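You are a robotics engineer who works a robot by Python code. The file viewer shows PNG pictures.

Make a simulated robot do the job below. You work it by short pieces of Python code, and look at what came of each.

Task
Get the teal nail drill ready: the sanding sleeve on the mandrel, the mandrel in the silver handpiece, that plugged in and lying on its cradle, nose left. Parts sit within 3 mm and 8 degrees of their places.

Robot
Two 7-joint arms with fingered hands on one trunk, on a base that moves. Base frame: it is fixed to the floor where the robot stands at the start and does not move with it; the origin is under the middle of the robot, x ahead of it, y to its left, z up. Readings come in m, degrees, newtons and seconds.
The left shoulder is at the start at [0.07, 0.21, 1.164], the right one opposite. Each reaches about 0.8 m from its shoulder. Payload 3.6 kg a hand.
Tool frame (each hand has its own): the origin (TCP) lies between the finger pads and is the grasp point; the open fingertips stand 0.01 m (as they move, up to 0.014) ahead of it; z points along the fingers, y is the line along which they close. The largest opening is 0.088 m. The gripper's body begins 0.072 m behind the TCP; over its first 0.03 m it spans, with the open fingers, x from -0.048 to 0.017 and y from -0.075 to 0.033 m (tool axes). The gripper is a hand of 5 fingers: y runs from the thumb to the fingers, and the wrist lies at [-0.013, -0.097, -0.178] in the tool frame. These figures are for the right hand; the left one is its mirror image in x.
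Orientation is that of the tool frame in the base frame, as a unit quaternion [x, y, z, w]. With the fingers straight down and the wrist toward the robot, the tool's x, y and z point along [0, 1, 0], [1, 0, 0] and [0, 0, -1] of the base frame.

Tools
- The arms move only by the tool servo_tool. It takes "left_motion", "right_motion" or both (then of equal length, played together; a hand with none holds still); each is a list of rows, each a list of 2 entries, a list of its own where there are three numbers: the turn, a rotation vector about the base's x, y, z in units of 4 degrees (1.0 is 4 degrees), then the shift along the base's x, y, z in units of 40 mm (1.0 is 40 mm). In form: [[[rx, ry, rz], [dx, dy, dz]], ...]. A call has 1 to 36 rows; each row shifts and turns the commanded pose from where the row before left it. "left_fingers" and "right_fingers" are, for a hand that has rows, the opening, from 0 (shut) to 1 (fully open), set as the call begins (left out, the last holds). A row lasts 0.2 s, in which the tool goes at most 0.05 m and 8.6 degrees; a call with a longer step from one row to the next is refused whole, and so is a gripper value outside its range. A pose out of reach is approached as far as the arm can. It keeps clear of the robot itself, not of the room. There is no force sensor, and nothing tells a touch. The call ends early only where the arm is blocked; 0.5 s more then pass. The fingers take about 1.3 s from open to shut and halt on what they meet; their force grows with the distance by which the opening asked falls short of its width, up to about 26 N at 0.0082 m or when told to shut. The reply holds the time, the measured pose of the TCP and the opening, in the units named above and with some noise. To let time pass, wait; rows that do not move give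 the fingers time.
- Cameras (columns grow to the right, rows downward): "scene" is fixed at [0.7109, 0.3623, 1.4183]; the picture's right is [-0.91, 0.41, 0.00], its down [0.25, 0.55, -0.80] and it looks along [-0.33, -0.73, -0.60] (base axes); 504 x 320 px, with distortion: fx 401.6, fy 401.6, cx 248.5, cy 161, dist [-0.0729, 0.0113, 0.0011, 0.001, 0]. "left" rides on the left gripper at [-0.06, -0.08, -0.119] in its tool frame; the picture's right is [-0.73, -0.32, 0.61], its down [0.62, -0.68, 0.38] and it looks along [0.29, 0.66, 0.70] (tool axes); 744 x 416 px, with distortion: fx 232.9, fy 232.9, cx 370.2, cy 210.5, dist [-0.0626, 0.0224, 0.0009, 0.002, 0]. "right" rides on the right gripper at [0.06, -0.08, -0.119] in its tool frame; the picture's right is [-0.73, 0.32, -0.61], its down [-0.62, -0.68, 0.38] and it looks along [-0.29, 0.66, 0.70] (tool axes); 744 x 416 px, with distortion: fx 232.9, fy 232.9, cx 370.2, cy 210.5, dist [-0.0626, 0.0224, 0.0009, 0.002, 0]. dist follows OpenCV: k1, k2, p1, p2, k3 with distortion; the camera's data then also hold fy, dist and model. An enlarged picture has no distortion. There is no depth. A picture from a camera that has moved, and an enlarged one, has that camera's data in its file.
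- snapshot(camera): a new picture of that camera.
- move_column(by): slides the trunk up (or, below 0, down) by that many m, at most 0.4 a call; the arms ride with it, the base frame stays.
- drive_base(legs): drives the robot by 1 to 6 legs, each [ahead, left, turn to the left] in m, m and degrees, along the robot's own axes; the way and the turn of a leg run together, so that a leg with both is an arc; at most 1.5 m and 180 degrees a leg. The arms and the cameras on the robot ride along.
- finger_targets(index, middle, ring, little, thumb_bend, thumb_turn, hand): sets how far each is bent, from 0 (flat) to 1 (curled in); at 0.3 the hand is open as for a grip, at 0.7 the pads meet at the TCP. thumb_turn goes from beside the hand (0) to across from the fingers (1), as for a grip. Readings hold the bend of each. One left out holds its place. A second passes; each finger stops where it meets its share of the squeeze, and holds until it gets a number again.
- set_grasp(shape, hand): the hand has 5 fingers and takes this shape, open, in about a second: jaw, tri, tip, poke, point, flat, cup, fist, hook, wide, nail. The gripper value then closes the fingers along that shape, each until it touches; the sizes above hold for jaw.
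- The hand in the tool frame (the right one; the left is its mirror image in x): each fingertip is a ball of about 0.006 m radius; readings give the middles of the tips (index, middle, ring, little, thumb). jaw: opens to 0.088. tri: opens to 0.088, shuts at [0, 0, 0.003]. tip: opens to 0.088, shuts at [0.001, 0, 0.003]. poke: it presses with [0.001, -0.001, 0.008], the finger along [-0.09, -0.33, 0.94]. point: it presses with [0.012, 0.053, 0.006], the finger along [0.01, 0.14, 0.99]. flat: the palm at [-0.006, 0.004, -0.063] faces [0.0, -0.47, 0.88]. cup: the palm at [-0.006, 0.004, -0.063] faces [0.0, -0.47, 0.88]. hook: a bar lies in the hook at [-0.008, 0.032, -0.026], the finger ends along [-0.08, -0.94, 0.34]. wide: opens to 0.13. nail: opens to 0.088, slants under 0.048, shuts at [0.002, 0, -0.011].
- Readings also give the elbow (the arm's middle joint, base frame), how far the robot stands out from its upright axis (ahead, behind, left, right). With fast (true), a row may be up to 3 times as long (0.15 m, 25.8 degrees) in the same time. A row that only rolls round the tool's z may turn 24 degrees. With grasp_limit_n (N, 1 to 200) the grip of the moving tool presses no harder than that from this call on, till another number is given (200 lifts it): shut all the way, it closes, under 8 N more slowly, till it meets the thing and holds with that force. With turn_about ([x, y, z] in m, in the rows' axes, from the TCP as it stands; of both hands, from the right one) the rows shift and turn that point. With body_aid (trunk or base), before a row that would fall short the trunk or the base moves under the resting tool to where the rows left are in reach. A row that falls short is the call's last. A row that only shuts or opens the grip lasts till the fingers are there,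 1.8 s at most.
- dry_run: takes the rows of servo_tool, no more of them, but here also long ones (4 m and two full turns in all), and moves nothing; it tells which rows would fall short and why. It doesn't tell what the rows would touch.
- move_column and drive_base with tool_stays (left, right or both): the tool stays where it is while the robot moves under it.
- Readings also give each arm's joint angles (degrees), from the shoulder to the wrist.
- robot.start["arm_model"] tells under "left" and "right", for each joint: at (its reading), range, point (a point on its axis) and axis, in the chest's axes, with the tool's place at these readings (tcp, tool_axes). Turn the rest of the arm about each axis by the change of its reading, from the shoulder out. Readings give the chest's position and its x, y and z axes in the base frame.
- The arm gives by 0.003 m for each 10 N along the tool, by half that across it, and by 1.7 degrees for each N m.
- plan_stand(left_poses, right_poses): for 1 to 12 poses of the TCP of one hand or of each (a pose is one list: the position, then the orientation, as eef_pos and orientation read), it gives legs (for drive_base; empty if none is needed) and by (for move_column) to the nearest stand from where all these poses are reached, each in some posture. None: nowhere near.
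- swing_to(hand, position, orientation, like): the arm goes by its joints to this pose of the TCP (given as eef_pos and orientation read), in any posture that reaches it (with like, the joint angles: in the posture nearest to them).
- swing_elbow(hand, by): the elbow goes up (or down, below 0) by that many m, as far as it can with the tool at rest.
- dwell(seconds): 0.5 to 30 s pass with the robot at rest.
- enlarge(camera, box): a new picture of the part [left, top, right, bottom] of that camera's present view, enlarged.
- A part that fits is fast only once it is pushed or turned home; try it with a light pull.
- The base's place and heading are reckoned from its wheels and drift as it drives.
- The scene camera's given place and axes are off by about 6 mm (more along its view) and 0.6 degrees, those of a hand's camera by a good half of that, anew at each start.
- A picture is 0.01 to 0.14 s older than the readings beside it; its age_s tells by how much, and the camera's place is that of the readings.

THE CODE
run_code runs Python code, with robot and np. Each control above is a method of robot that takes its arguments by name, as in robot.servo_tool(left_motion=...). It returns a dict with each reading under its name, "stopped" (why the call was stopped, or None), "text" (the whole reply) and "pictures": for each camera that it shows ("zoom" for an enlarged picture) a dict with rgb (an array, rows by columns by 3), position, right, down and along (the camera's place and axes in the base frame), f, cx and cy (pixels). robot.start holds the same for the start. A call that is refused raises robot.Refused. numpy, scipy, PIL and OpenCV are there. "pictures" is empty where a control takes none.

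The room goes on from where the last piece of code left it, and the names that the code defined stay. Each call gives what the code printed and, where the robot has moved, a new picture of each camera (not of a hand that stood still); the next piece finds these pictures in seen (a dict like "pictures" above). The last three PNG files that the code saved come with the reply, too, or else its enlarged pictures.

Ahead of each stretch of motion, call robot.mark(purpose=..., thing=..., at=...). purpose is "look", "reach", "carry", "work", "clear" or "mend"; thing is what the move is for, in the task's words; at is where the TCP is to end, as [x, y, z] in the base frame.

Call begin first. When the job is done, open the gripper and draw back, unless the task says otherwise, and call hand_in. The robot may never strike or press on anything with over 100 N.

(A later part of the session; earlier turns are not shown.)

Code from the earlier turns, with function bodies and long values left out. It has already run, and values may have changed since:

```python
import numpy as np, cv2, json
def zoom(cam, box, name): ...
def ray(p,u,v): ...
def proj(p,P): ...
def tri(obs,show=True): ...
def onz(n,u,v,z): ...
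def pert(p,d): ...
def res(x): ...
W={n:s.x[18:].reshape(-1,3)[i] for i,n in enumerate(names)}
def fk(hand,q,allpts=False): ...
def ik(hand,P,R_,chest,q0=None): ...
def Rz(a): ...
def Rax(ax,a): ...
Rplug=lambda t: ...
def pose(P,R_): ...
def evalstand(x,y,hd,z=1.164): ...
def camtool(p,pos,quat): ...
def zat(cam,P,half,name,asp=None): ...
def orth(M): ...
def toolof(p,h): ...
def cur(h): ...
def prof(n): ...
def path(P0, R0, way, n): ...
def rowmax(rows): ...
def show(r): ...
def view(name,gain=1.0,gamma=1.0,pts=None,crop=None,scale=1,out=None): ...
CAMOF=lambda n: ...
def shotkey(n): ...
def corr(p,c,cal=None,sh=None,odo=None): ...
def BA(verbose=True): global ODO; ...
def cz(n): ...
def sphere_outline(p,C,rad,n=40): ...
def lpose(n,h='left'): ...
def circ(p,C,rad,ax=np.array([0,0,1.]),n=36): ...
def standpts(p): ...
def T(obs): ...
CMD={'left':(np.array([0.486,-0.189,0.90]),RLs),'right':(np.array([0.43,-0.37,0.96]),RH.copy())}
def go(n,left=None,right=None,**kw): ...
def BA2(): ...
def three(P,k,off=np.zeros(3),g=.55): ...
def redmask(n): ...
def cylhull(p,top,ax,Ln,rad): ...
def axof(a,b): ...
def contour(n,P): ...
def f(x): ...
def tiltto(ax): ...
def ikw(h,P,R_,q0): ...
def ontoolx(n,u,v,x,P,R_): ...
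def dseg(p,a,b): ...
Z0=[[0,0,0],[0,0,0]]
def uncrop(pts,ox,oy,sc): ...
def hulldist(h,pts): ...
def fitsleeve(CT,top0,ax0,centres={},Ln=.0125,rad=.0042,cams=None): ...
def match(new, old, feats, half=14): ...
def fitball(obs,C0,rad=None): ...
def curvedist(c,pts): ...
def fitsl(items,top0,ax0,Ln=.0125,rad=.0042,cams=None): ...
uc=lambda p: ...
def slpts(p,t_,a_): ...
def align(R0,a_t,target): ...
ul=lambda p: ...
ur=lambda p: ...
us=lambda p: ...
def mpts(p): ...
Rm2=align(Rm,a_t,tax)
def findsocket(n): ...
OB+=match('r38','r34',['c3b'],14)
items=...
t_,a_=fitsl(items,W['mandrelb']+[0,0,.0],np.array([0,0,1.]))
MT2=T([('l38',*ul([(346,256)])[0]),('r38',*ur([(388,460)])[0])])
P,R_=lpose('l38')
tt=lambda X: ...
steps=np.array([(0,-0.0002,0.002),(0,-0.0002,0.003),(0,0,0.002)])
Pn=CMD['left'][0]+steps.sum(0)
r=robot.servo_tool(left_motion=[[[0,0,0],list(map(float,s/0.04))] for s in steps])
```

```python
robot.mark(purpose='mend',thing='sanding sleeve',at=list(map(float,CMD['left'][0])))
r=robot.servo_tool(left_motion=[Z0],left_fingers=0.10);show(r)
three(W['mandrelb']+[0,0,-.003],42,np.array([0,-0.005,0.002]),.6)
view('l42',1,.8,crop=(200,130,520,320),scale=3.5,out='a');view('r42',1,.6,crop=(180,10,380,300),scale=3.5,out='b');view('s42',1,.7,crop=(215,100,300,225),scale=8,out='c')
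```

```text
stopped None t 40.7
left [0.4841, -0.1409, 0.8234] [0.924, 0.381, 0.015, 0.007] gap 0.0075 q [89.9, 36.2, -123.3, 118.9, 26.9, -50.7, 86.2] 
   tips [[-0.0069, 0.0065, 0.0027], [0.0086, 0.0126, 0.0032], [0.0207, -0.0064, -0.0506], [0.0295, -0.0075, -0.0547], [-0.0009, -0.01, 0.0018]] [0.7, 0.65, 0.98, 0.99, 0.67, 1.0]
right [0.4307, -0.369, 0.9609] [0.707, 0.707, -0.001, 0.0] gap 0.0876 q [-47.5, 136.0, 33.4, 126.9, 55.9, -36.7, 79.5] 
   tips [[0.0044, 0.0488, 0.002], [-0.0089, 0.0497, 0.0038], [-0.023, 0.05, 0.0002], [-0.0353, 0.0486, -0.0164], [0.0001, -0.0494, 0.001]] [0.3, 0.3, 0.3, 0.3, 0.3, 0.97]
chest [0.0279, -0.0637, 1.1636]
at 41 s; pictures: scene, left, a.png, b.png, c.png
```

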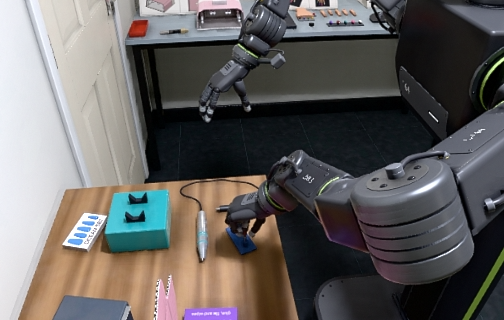

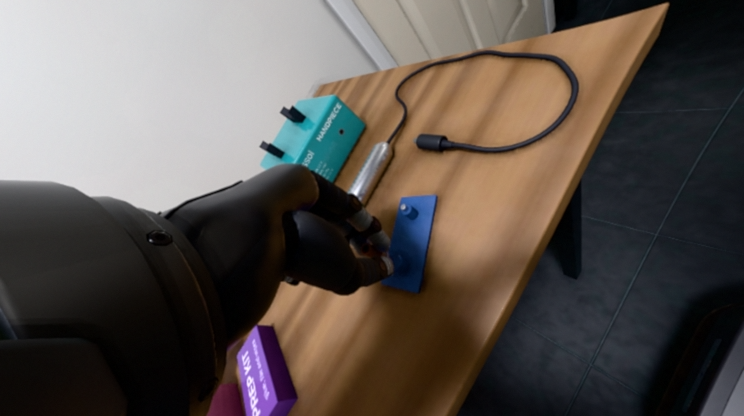

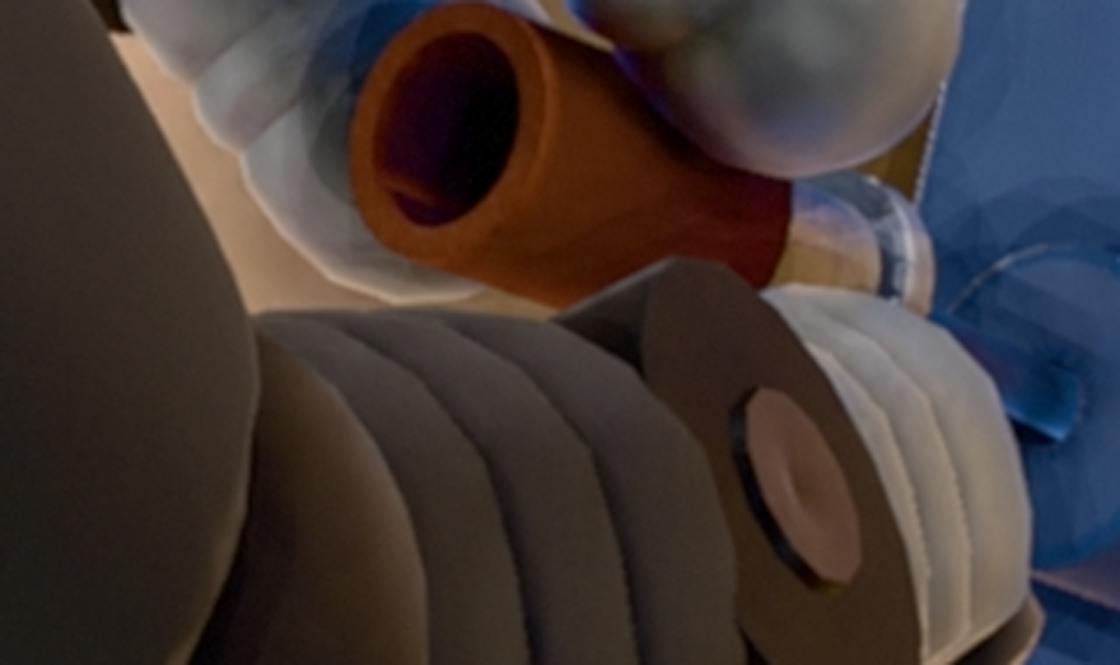

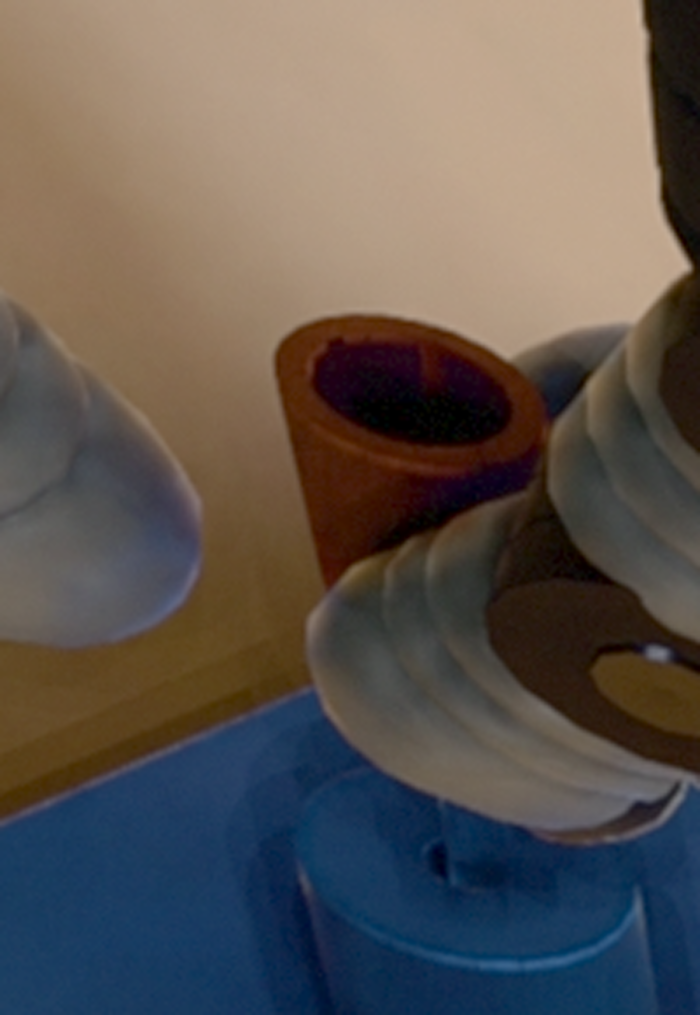

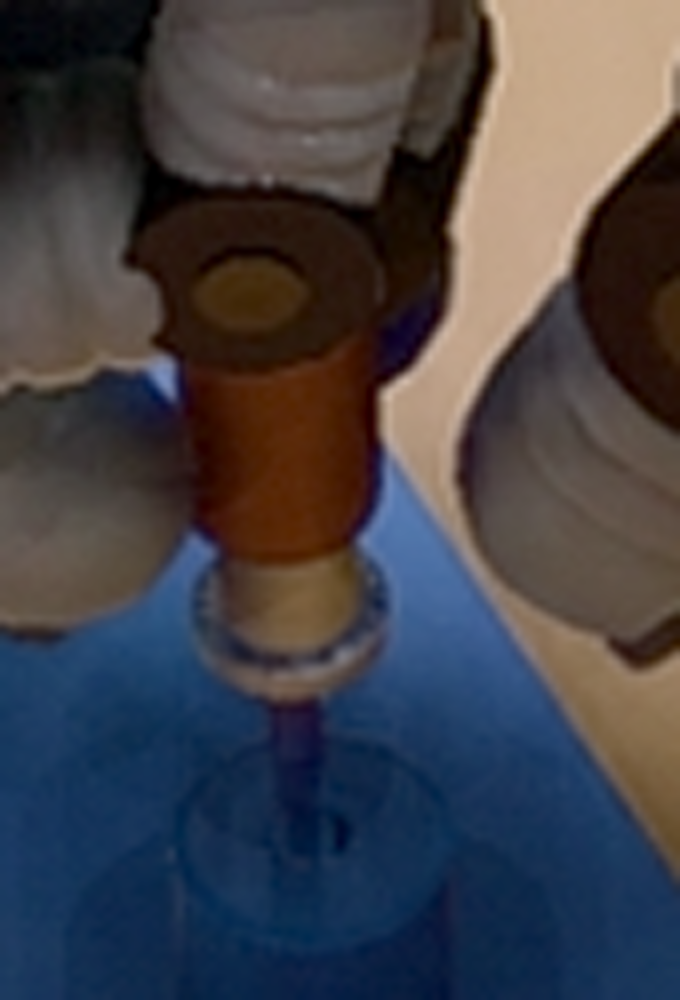

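```python
r=robot.servo_tool(left_motion=[Z0],left_fingers=0.2);show(r)
three(W['mandrelb']+[0,0,-.003],43,np.array([0,-0.005,0.002]),.6)
view('l43',1,.8,crop=(200,110,520,300),scale=3.5,out='a');view('r43',1,.6,crop=(180,10,380,300),scale=3.5,out='b');view('s43',1,.7,crop=(215,100,300,225),scale=8,out='c')
```

```text
stopped None t 41.6
left [0.4841, -0.1409, 0.8234] [0.924, 0.381, 0.015, 0.006] gap 0.0175 q [89.9, 36.2, -123.3, 118.9, 26.9, -50.7, 86.2] 
   tips [[-0.0077, 0.0141, 0.0035], [0.0071, 0.0148, 0.0028], [0.0204, -0.0063, -0.0463], [0.0308, -0.0072, -0.0521], [0.0007, -0.0152, 0.002]] [0.62, 0.62, 0.95, 0.97, 0.62, 1.0]
right [0.4307, -0.369, 0.9609] [0.707, 0.707, -0.001, 0.0] gap 0.0876 q [-47.5, 136.0, 33.4, 126.9, 55.9, -36.7, 79.5] 
   tips [[0.0044, 0.0488, 0.002], [-0.0089, 0.0497, 0.0038], [-0.023, 0.05, 0.0002], [-0.0353, 0.0486, -0.0164], [0.0001, -0.0494, 0.001]] [0.3, 0.3, 0.3, 0.3, 0.3, 0.97]
chest [0.0279, -0.0637, 1.1636]
at 42 s; pictures: scene, left, a.png, b.png, c.png
```

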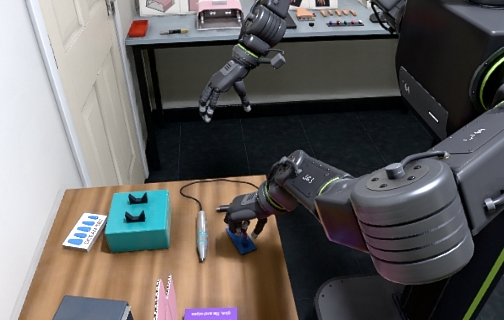

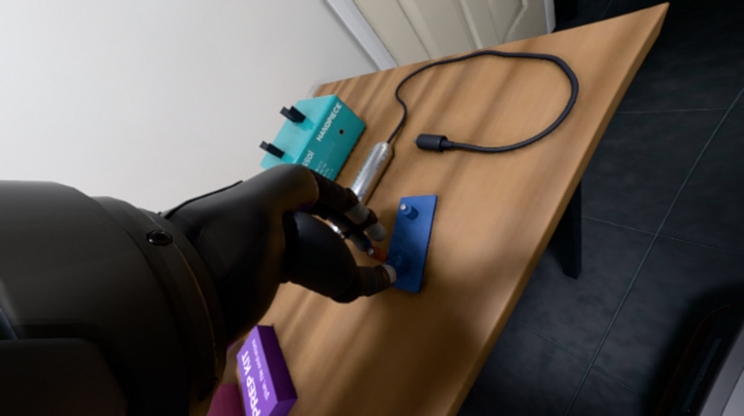

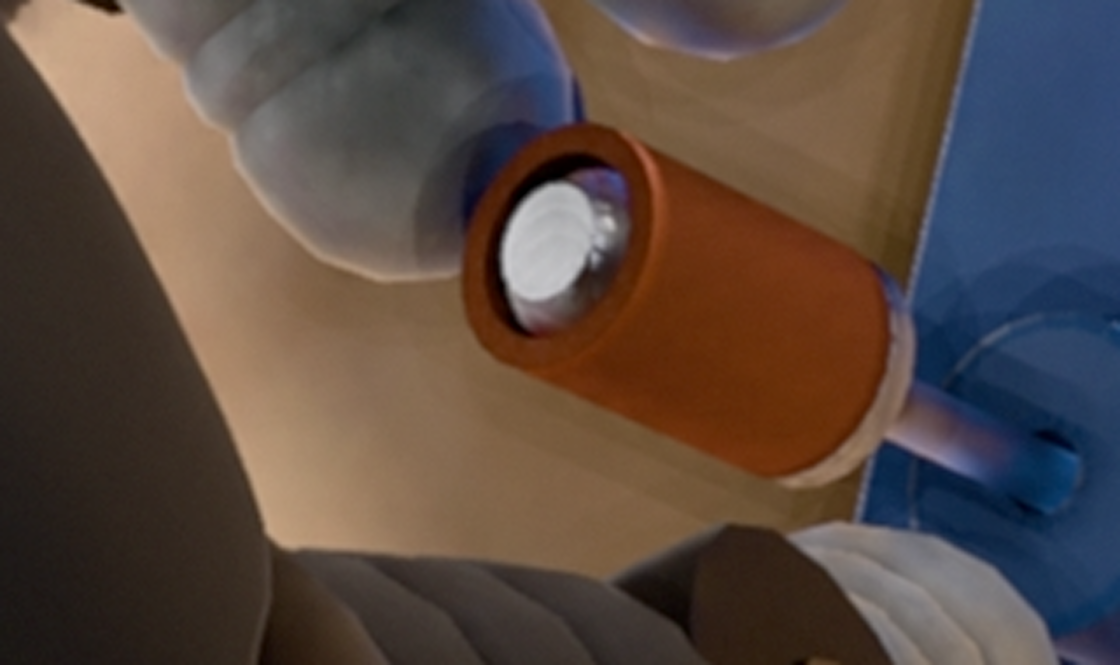

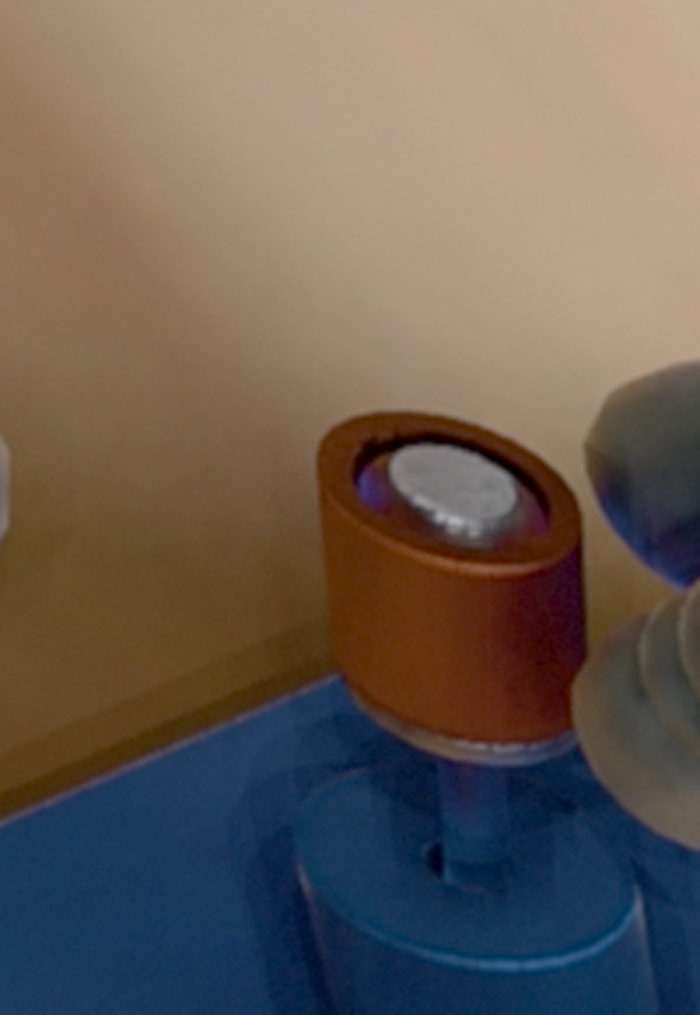

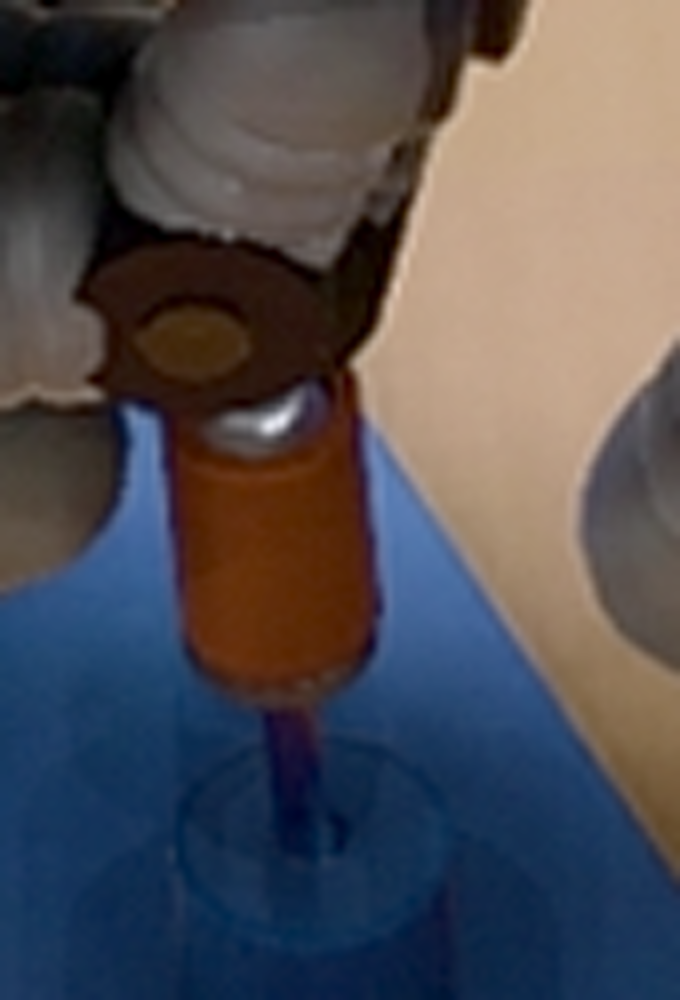

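```python
Pn=CMD['left'][0]+[0,0,0.002]
robot.mark(purpose='work',thing='sanding sleeve',at=list(map(float,Pn+[0,0,-0.007])))
r=robot.servo_tool(left_motion=[[[0,0,0],[0,0,0.002/0.04]],Z0,Z0,Z0],left_fingers=0.0,grasp_limit_n=12);show(r);CMD['left']=(Pn,Rm2)
three(W['mandrelb']+[0,0,-.003],44,np.array([0,-0.005,0.002]),.6)
view('l44',1,.8,crop=(200,110,520,300),scale=3.5,out='a');view('r44',1,.6,crop=(180,10,380,300),scale=3.5,out='b');view('s44',1,.7,crop=(215,100,300,225),scale=8,out='c')
```

```text
stopped None t 43.1
left [0.4851, -0.1404, 0.8248] [0.925, 0.381, 0.016, 0.008] gap 0.0002 q [90.3, 36.2, -123.2, 119.0, 27.5, -50.7, 85.9] 
   tips [[-0.0063, -0.0002, 0.001], [0.0067, 0.0031, 0.0003], [0.0203, -0.0064, -0.0502], [0.03, -0.0059, -0.0552], [0.0001, 0.0011, -0.0006]] [0.72, 0.72, 0.98, 0.99, 0.73, 1.0]
right [0.4306, -0.3689, 0.9609] [0.707, 0.707, -0.001, 0.0] gap 0.0876 q [-47.5, 136.0, 33.4, 126.9, 55.9, -36.7, 79.5] 
   tips [[0.0044, 0.0488, 0.002], [-0.0089, 0.0497, 0.0038], [-0.023, 0.05, 0.0002], [-0.0353, 0.0486, -0.0164], [0.0001, -0.0494, 0.001]] [0.3, 0.3, 0.3, 0.3, 0.3, 0.97]
chest [0.0279, -0.0637, 1.1636]
at 43 s; pictures: scene, left, a.png, b.png, c.png
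```

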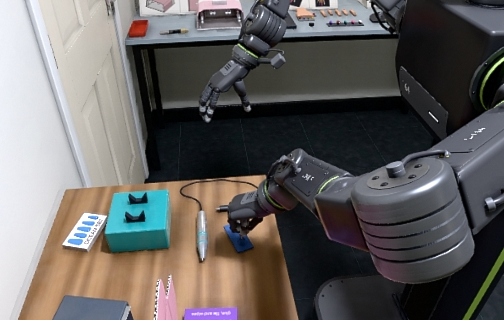

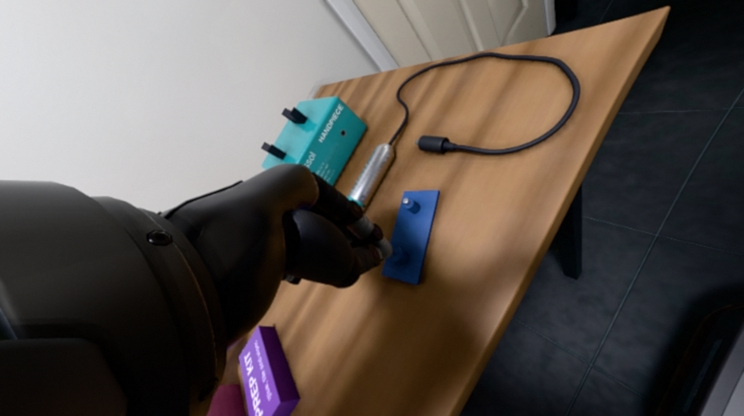

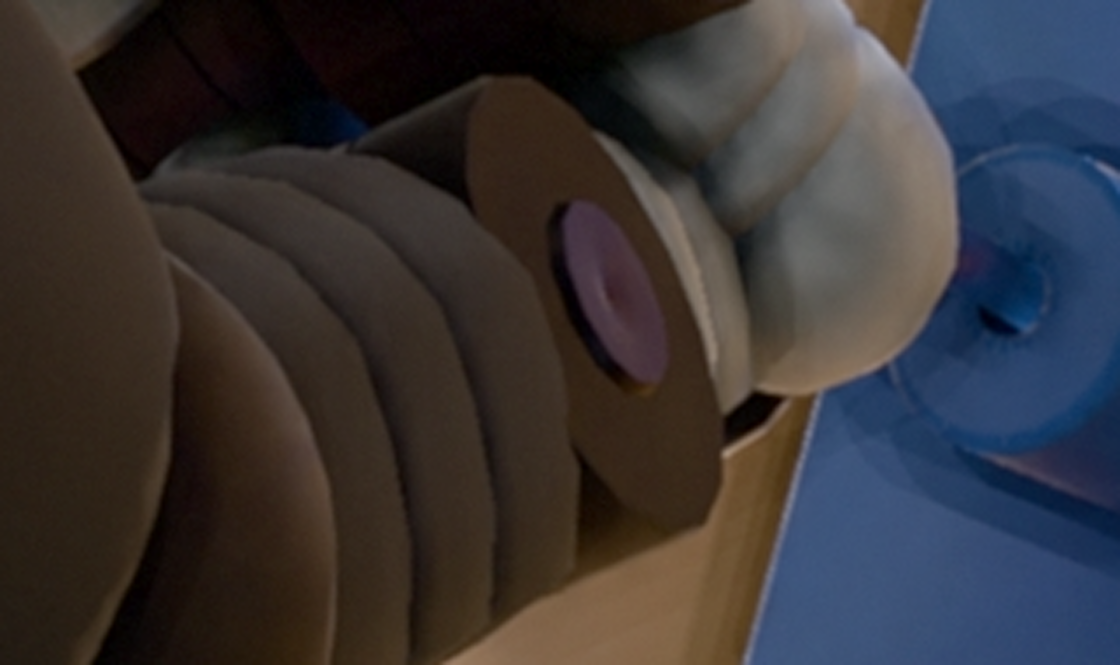

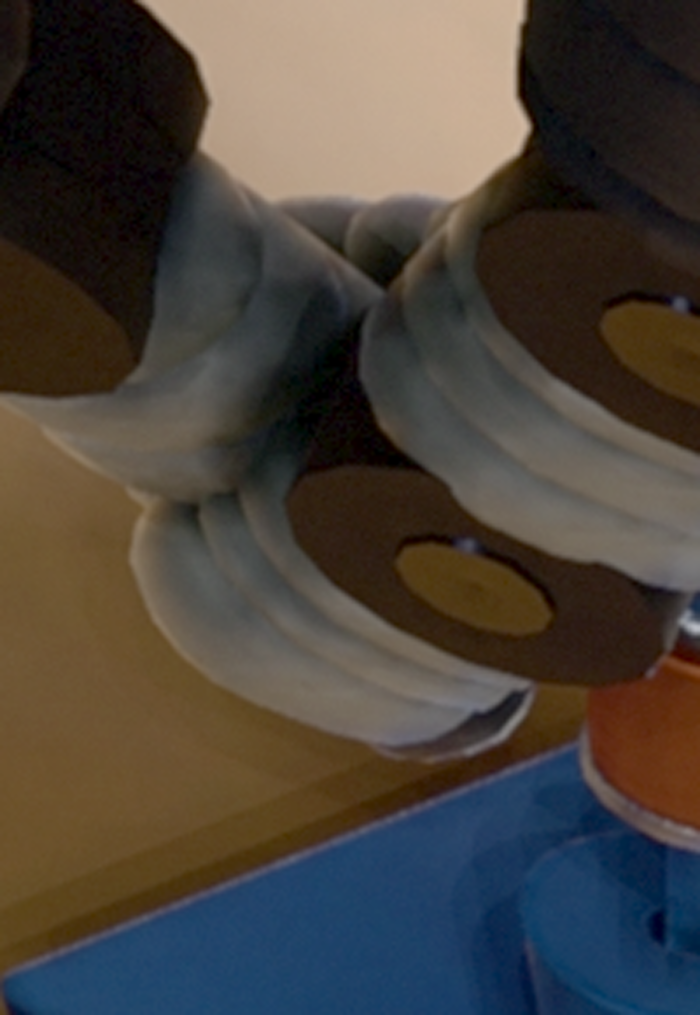

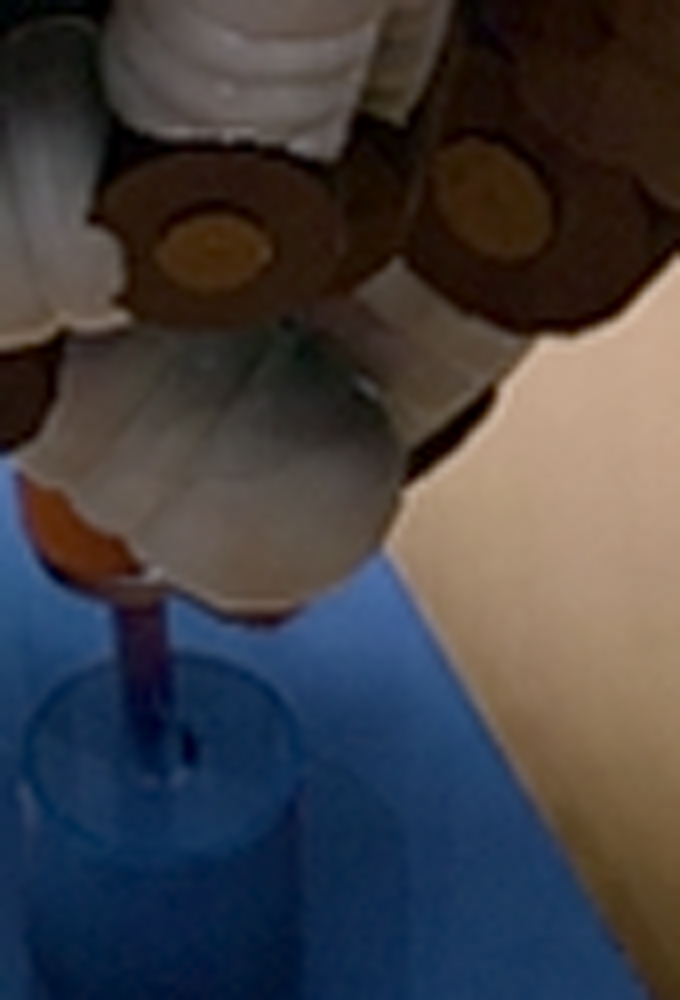

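```python
zat('left',W['socket']+[-0.02,0,0.0],75,'l45');OB.append(findsocket('l45'))
HB=T([('l44',*uncrop([(1010,295)],200,110,3.5)[0]),('s44',*us([(163,755)])[0]),('r44',*ur([(692,930)])[0])]);print(HB-W['hob'])
three(HB+[0,0,0.012],46,np.array([0,0,0.0]),.6)
```

```text
socket l45 [327.1749 242.4719] [324.8904 239.988 ] 606
[ 0.4911 -0.1484  0.7947] res mm [np.float64(0.3), np.float64(0.1), np.float64(0.2)]
[ 0.0039 -0.0068  0.0001]
at 43 s; pictures: l46v.png, r46v.png, s46v.png
```

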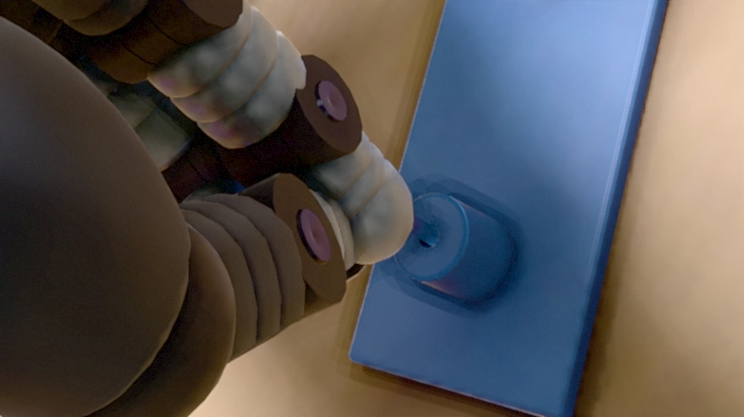

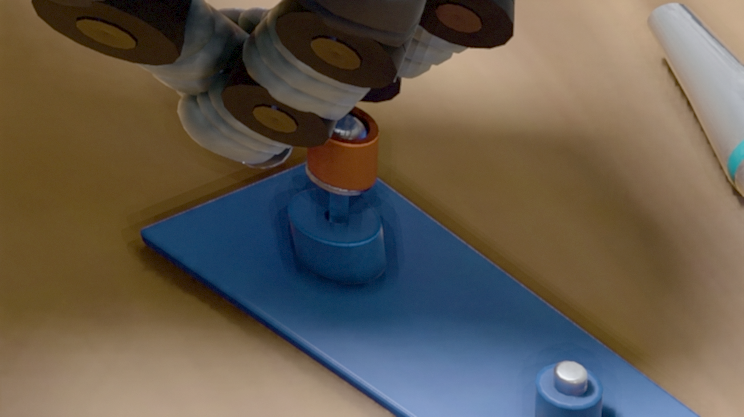

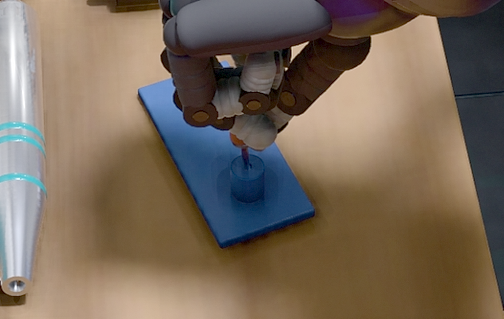

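```python
FLc=T([('s44',*us([(123,512)])[0]),('r46',342,172)]);print('flange',FLc)
top=onz(cz('r46'),342.5,126,0.8217);print('top',top, HB+(FLc-HB)*(0.8217-HB[2])/(FLc[2]-HB[2]))
P,R_=lpose('l44');print(P,CMD['left'][0],R_.T@(top-P))
```

```text
[ 0.4919 -0.1502  0.8086] res mm [np.float64(0.1), np.float64(0.1)]
flange [ 0.4919 -0.1502  0.8086]
top [ 0.4919 -0.1513  0.8217] [ 0.4927 -0.1519  0.8217]
[ 0.4839 -0.1409  0.8247] [ 0.4844 -0.1398  0.8229] [-0.0018  0.013   0.0032]
at 43 s; pictures: none, as the robot has not moved
```

```python
top=np.array([0.4923,-0.1516,0.8222])
CMD['left']=(P.copy(),Rm2)
Pp=top+[0,0,0.002]-Rm2@np.array([0.0003,0.0015,0.0065])
robot.mark(purpose='work',thing='sanding sleeve',at=list(map(float,Pp)))
r=go(5,left=[(P+[0.0005,-0.0005,0.0075],Rm2),(Pp+[-0.001,0.001,0.0015],Rm2),(Pp,Rm2)])
three(top+[0,0,-.003],47,np.array([0,0,0.0]),.6)
view('l47',1,.8,crop=(230,90,550,280),scale=3.5,out='a');view('r47',1,.6,crop=(250,80,480,340),scale=3.5,out='b');view('s47',1,.7,crop=(210,100,295,225),scale=8,out='c')
```

```text
left max row [0.0054 0.    ]
stopped None t 44.5
left [0.4915, -0.1507, 0.8315] [0.924, 0.382, 0.016, 0.007] gap 0.0002 q [91.0, 34.9, -122.3, 117.4, 30.0, -50.3, 84.7] 
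   tips [[-0.006, -0.0024, 0.0015], [0.0072, 0.0013, 0.0023], [0.0209, -0.0045, -0.055], [0.0303, -0.0045, -0.0587], [-0.0008, 0.0009, 0.0]] [0.72, 0.72, 1.0, 1.0, 0.74, 1.0]
right [0.4307, -0.369, 0.9608] [0.707, 0.707, -0.002, 0.001] gap 0.0876 q [-47.5, 136.0, 33.4, 126.9, 55.9, -36.7, 79.5] 
   tips [[0.0044, 0.0488, 0.002], [-0.0089, 0.0497, 0.0038], [-0.023, 0.05, 0.0002], [-0.0353, 0.0486, -0.0164], [0.0001, -0.0494, 0.001]] [0.3, 0.3, 0.3, 0.3, 0.3, 0.97]
chest [0.028, -0.0638, 1.1636]
at 44 s; pictures: scene, left, a.png, b.png, c.png
```

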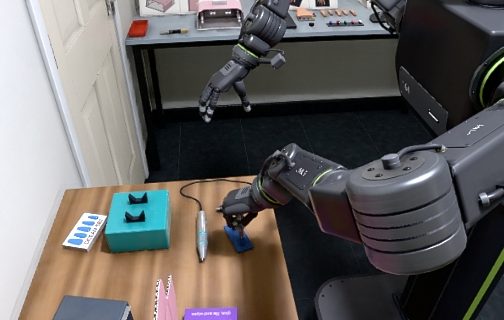

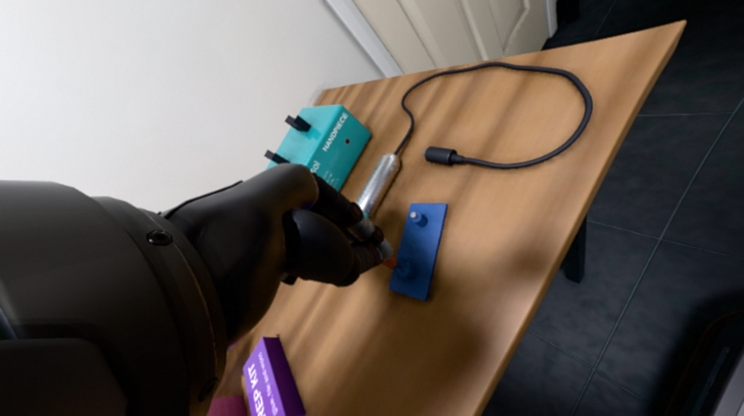

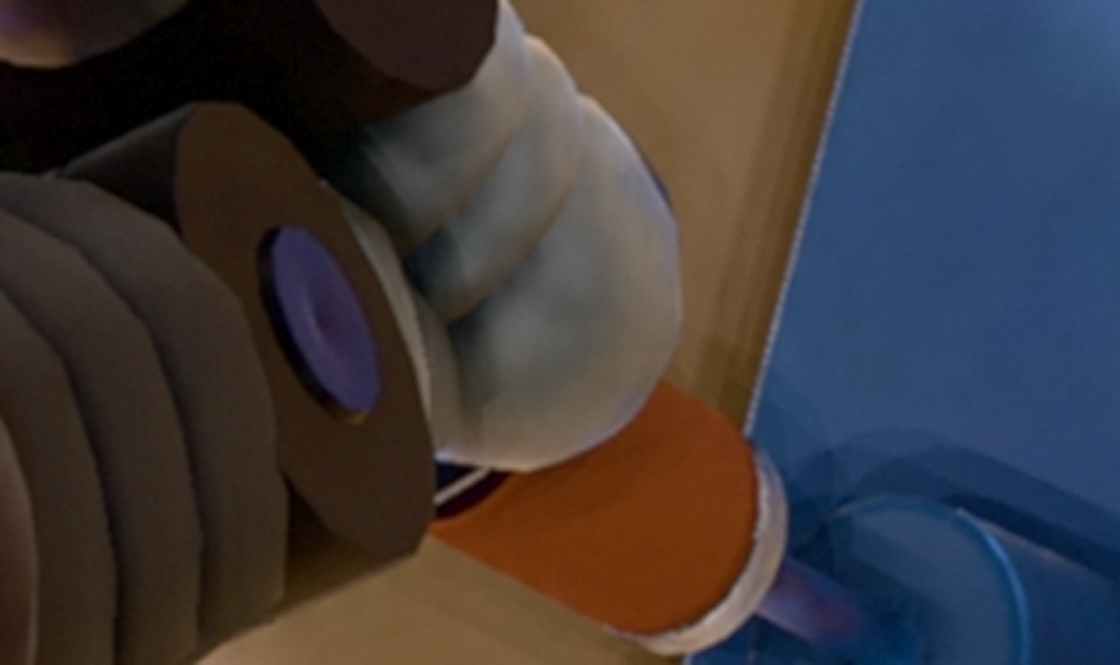

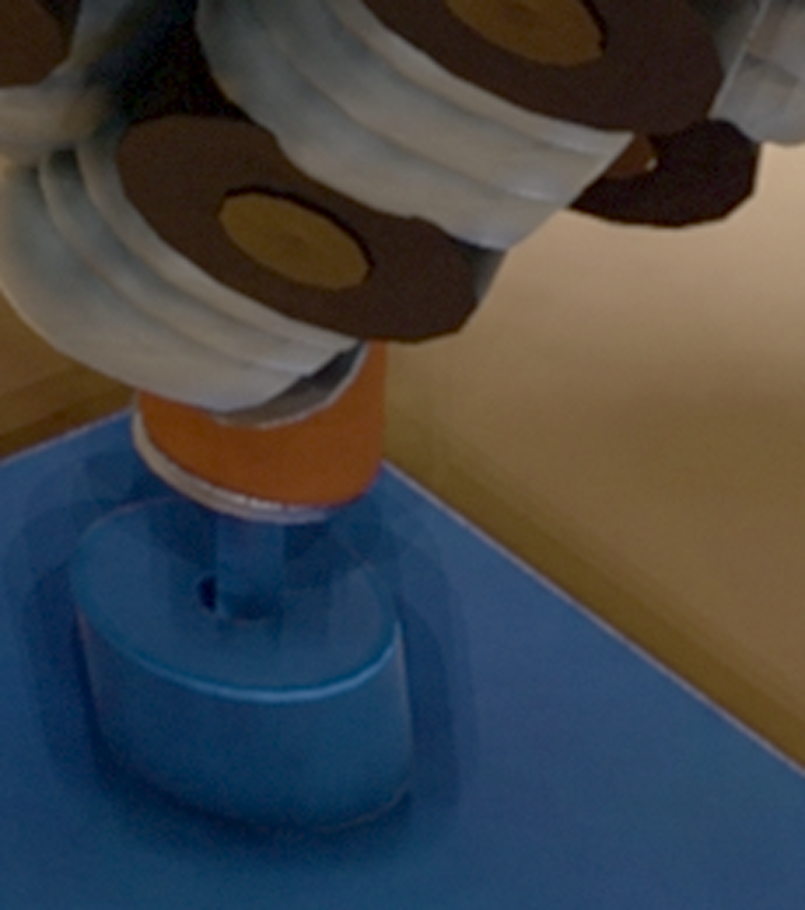

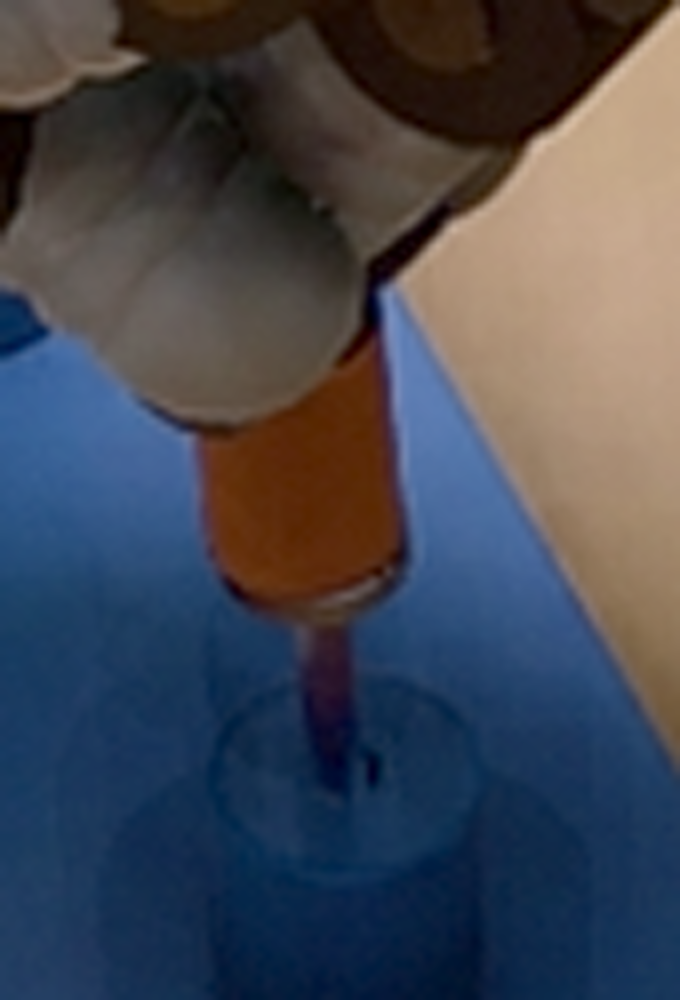

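```python
steps=np.array([(0.0007,-0.0009,-0.0005),(0.0002,-0.0002,-0.0017),(0,0,-0.0017),(0,0,-0.0016)])
Pn=CMD['left'][0]+steps.sum(0)
robot.mark(purpose='work',thing='sanding sleeve',at=list(map(float,Pn)))
r=robot.servo_tool(left_motion=[[[0,0,0],list(map(float,s/0.04))] for s in steps]);show(r);CMD['left']=(Pn,Rm2);print(Pn,cur('left')[0])
three(top+[0,0,-.003],48,np.array([0,0,0.0]),.6)
view('l48',1,.8,crop=(230,90,550,280),scale=3.5,out='a');view('r48',1,.6,crop=(250,80,480,340),scale=3.5,out='b');view('s48',1,.7,crop=(210,100,295,225),scale=8,out='c')
```

```text
stopped None t 45.6
left [0.4925, -0.1524, 0.8296] [0.925, 0.38, 0.016, 0.009] gap 0.0002 q [90.4, 34.6, -122.1, 116.6, 29.5, -50.0, 84.7] 
   tips [[-0.0059, -0.001, 0.0022], [0.0065, 0.0009, 0.0016], [0.0209, -0.0045, -0.055], [0.0303, -0.0045, -0.0587], [-0.0008, 0.0009, 0.0]] [0.72, 0.72, 1.0, 1.0, 0.74, 1.0]
right [0.4301, -0.3689, 0.9611] [0.707, 0.707, 0.0, 0.001] gap 0.0876 q [-47.6, 136.0, 33.4, 126.8, 55.8, -36.7, 79.5] 
   tips [[0.0044, 0.0488, 0.002], [-0.0089, 0.0497, 0.0038], [-0.023, 0.05, 0.0002], [-0.0353, 0.0486, -0.0164], [0.0001, -0.0494, 0.001]] [0.3, 0.3, 0.3, 0.3, 0.3, 0.97]
chest [0.027, -0.0638, 1.1645]
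[ 0.4917 -0.1518  0.8251] [ 0.4914 -0.1531  0.8289]
at 46 s; pictures: scene, a.png, b.png, c.png
```

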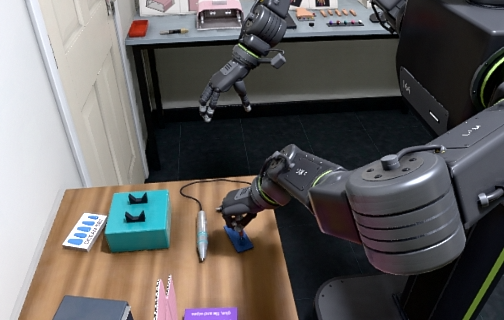

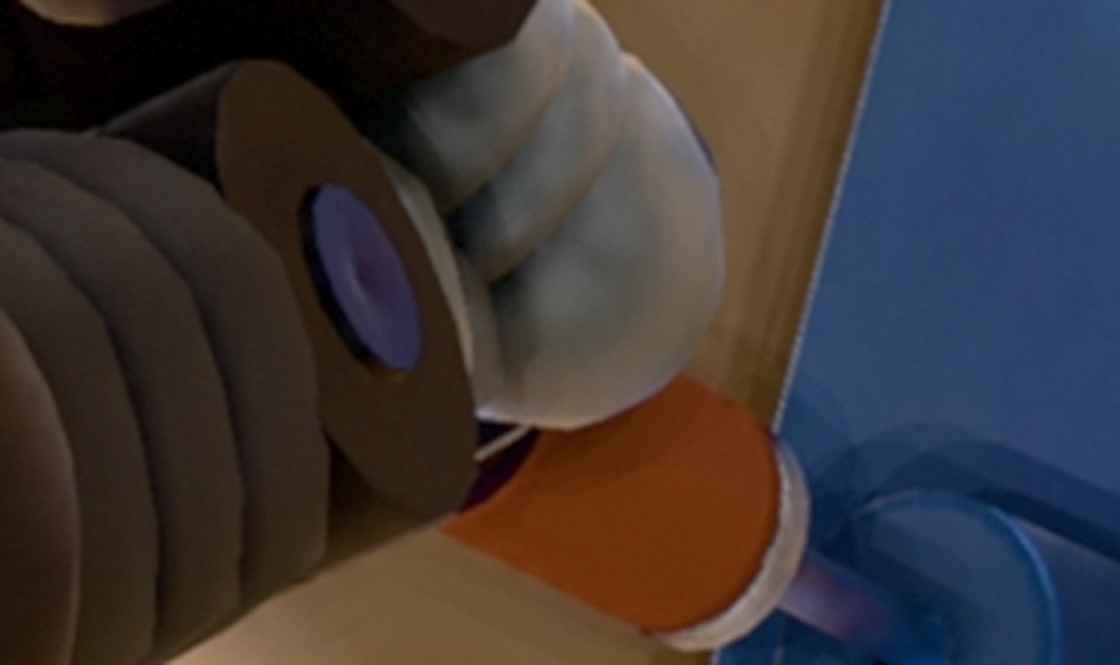

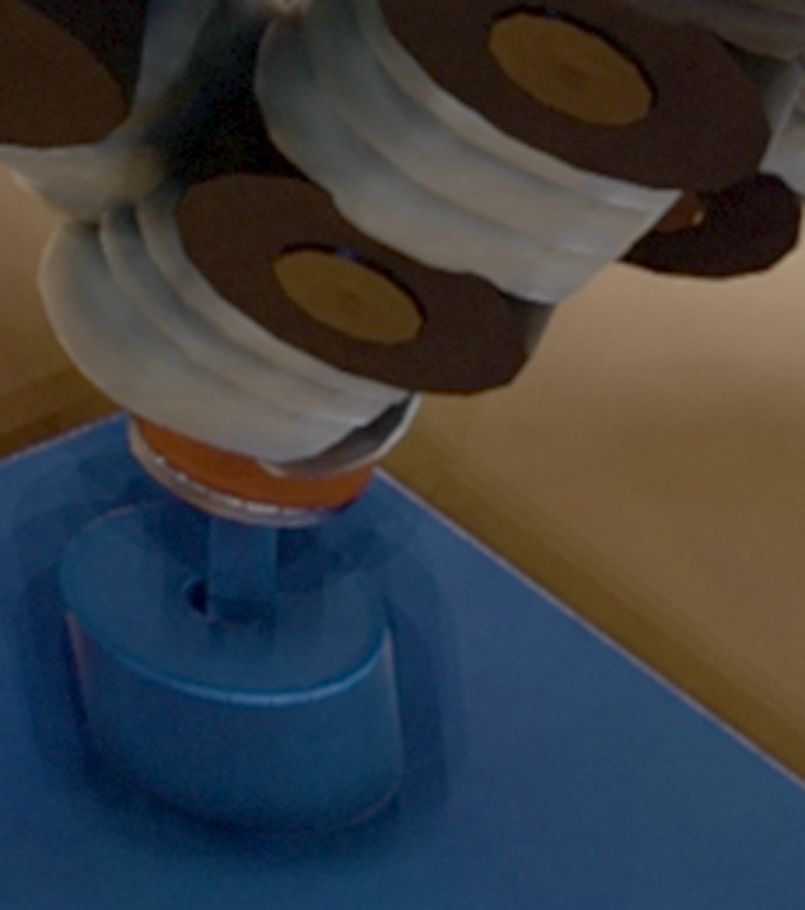

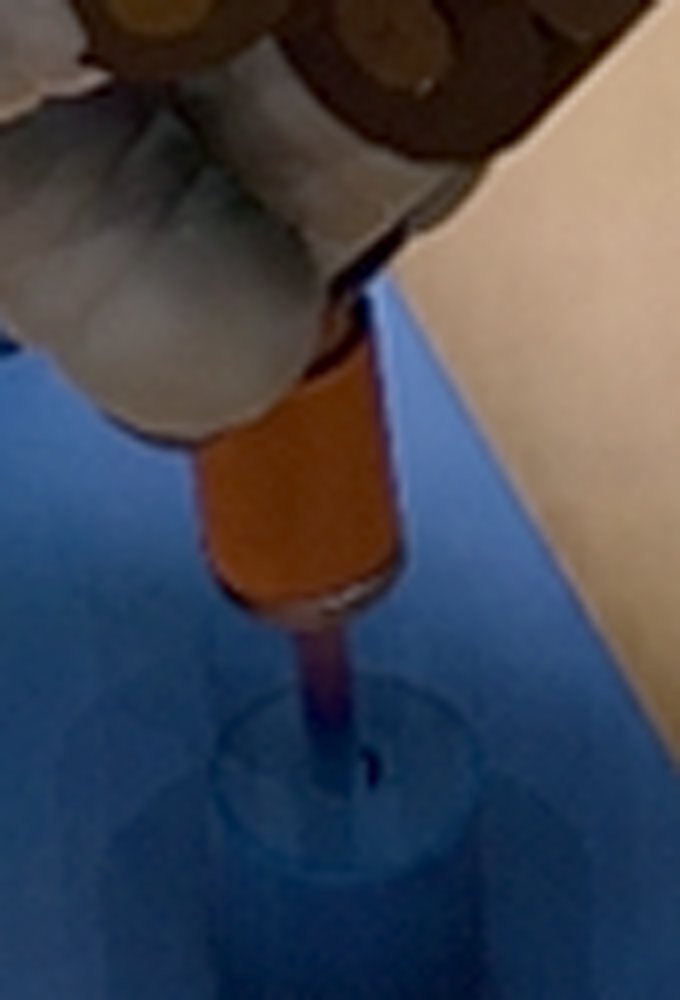

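```python
robot.mark(purpose='work',thing='sanding sleeve',at=list(map(float,CMD['left'][0])))
d=Rm2@np.array([0,-0.0005,0])+[0,0,0.0055]
r=go(2,left=[(CMD['left'][0]+d,Rm2)])
r=robot.finger_targets(thumb_bend=0.58,hand='left');show(r)
three(top+[0,0,-.003],49,np.array([0,0,0.0]),.6)
view('l49',1,.8,crop=(230,90,550,280),scale=3.5,out='a');view('r49',1,.6,crop=(250,80,480,340),scale=3.5,out='b');view('s49',1,.7,crop=(210,100,295,225),scale=8,out='c')
```

```text
left max row [0.0028 0.    ]
stopped None t 46.4
left [0.4924, -0.1511, 0.8298] [0.925, 0.381, 0.015, 0.007] gap 0.0002 q [90.7, 34.8, -122.0, 116.9, 30.0, -50.2, 84.4] 
   tips [[-0.0059, -0.001, 0.0022], [0.0079, 0.0008, 0.0022], [0.0209, -0.0045, -0.055], [0.0303, -0.0045, -0.0587], [-0.0008, 0.0009, 0.0]] [0.72, 0.72, 1.0, 1.0, 0.74, 1.0]
right [0.4309, -0.369, 0.9607] [0.707, 0.707, -0.001, 0.0] gap 0.0876 q [-47.5, 136.0, 33.4, 126.9, 55.9, -36.7, 79.5] 
   tips [[0.0044, 0.0488, 0.002], [-0.0089, 0.0497, 0.0038], [-0.023, 0.05, 0.0002], [-0.0353, 0.0486, -0.0164], [0.0001, -0.0494, 0.001]] [0.3, 0.3, 0.3, 0.3, 0.3, 0.97]
chest [0.029, -0.0624, 1.1643]
stopped None t 47.4
left [0.4921, -0.1517, 0.8304] [0.925, 0.381, 0.015, 0.007] gap 0.0002 q [90.7, 34.8, -122.0, 117.0, 30.1, -50.2, 84.4] 
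   tips [[-0.0059, -0.0062, 0.0], [0.009, -0.0026, -0.0005], [0.0209, -0.0045, -0.055], [0.0303, -0.0045, -0.0587], [0.0026, -0.0194, 0.002]] [0.74, 0.74, 1.0, 1.0, 0.6, 1.0]
right [0.4306, -0.369, 0.9609] [0.707, 0.707, -0.001, 0.0] gap 0.0876 q [-47.5, 136.0, 33.4, 126.9, 55.9, -36.7, 79.5] 
   tips [[0.0044, 0.0488, 0.002], [-0.0089, 0.0497, 0.0038], [-0.023, 0.05, 0.0002], [-0.0353, 0.0486, -0.0164], [0.0001, -0.0494, 0.001]] [0.3, 0.3, 0.3, 0.3, 0.3, 0.97]
chest [0.0288, -0.0624, 1.1645]
at 47 s; pictures: scene, a.png, b.png, c.png
```

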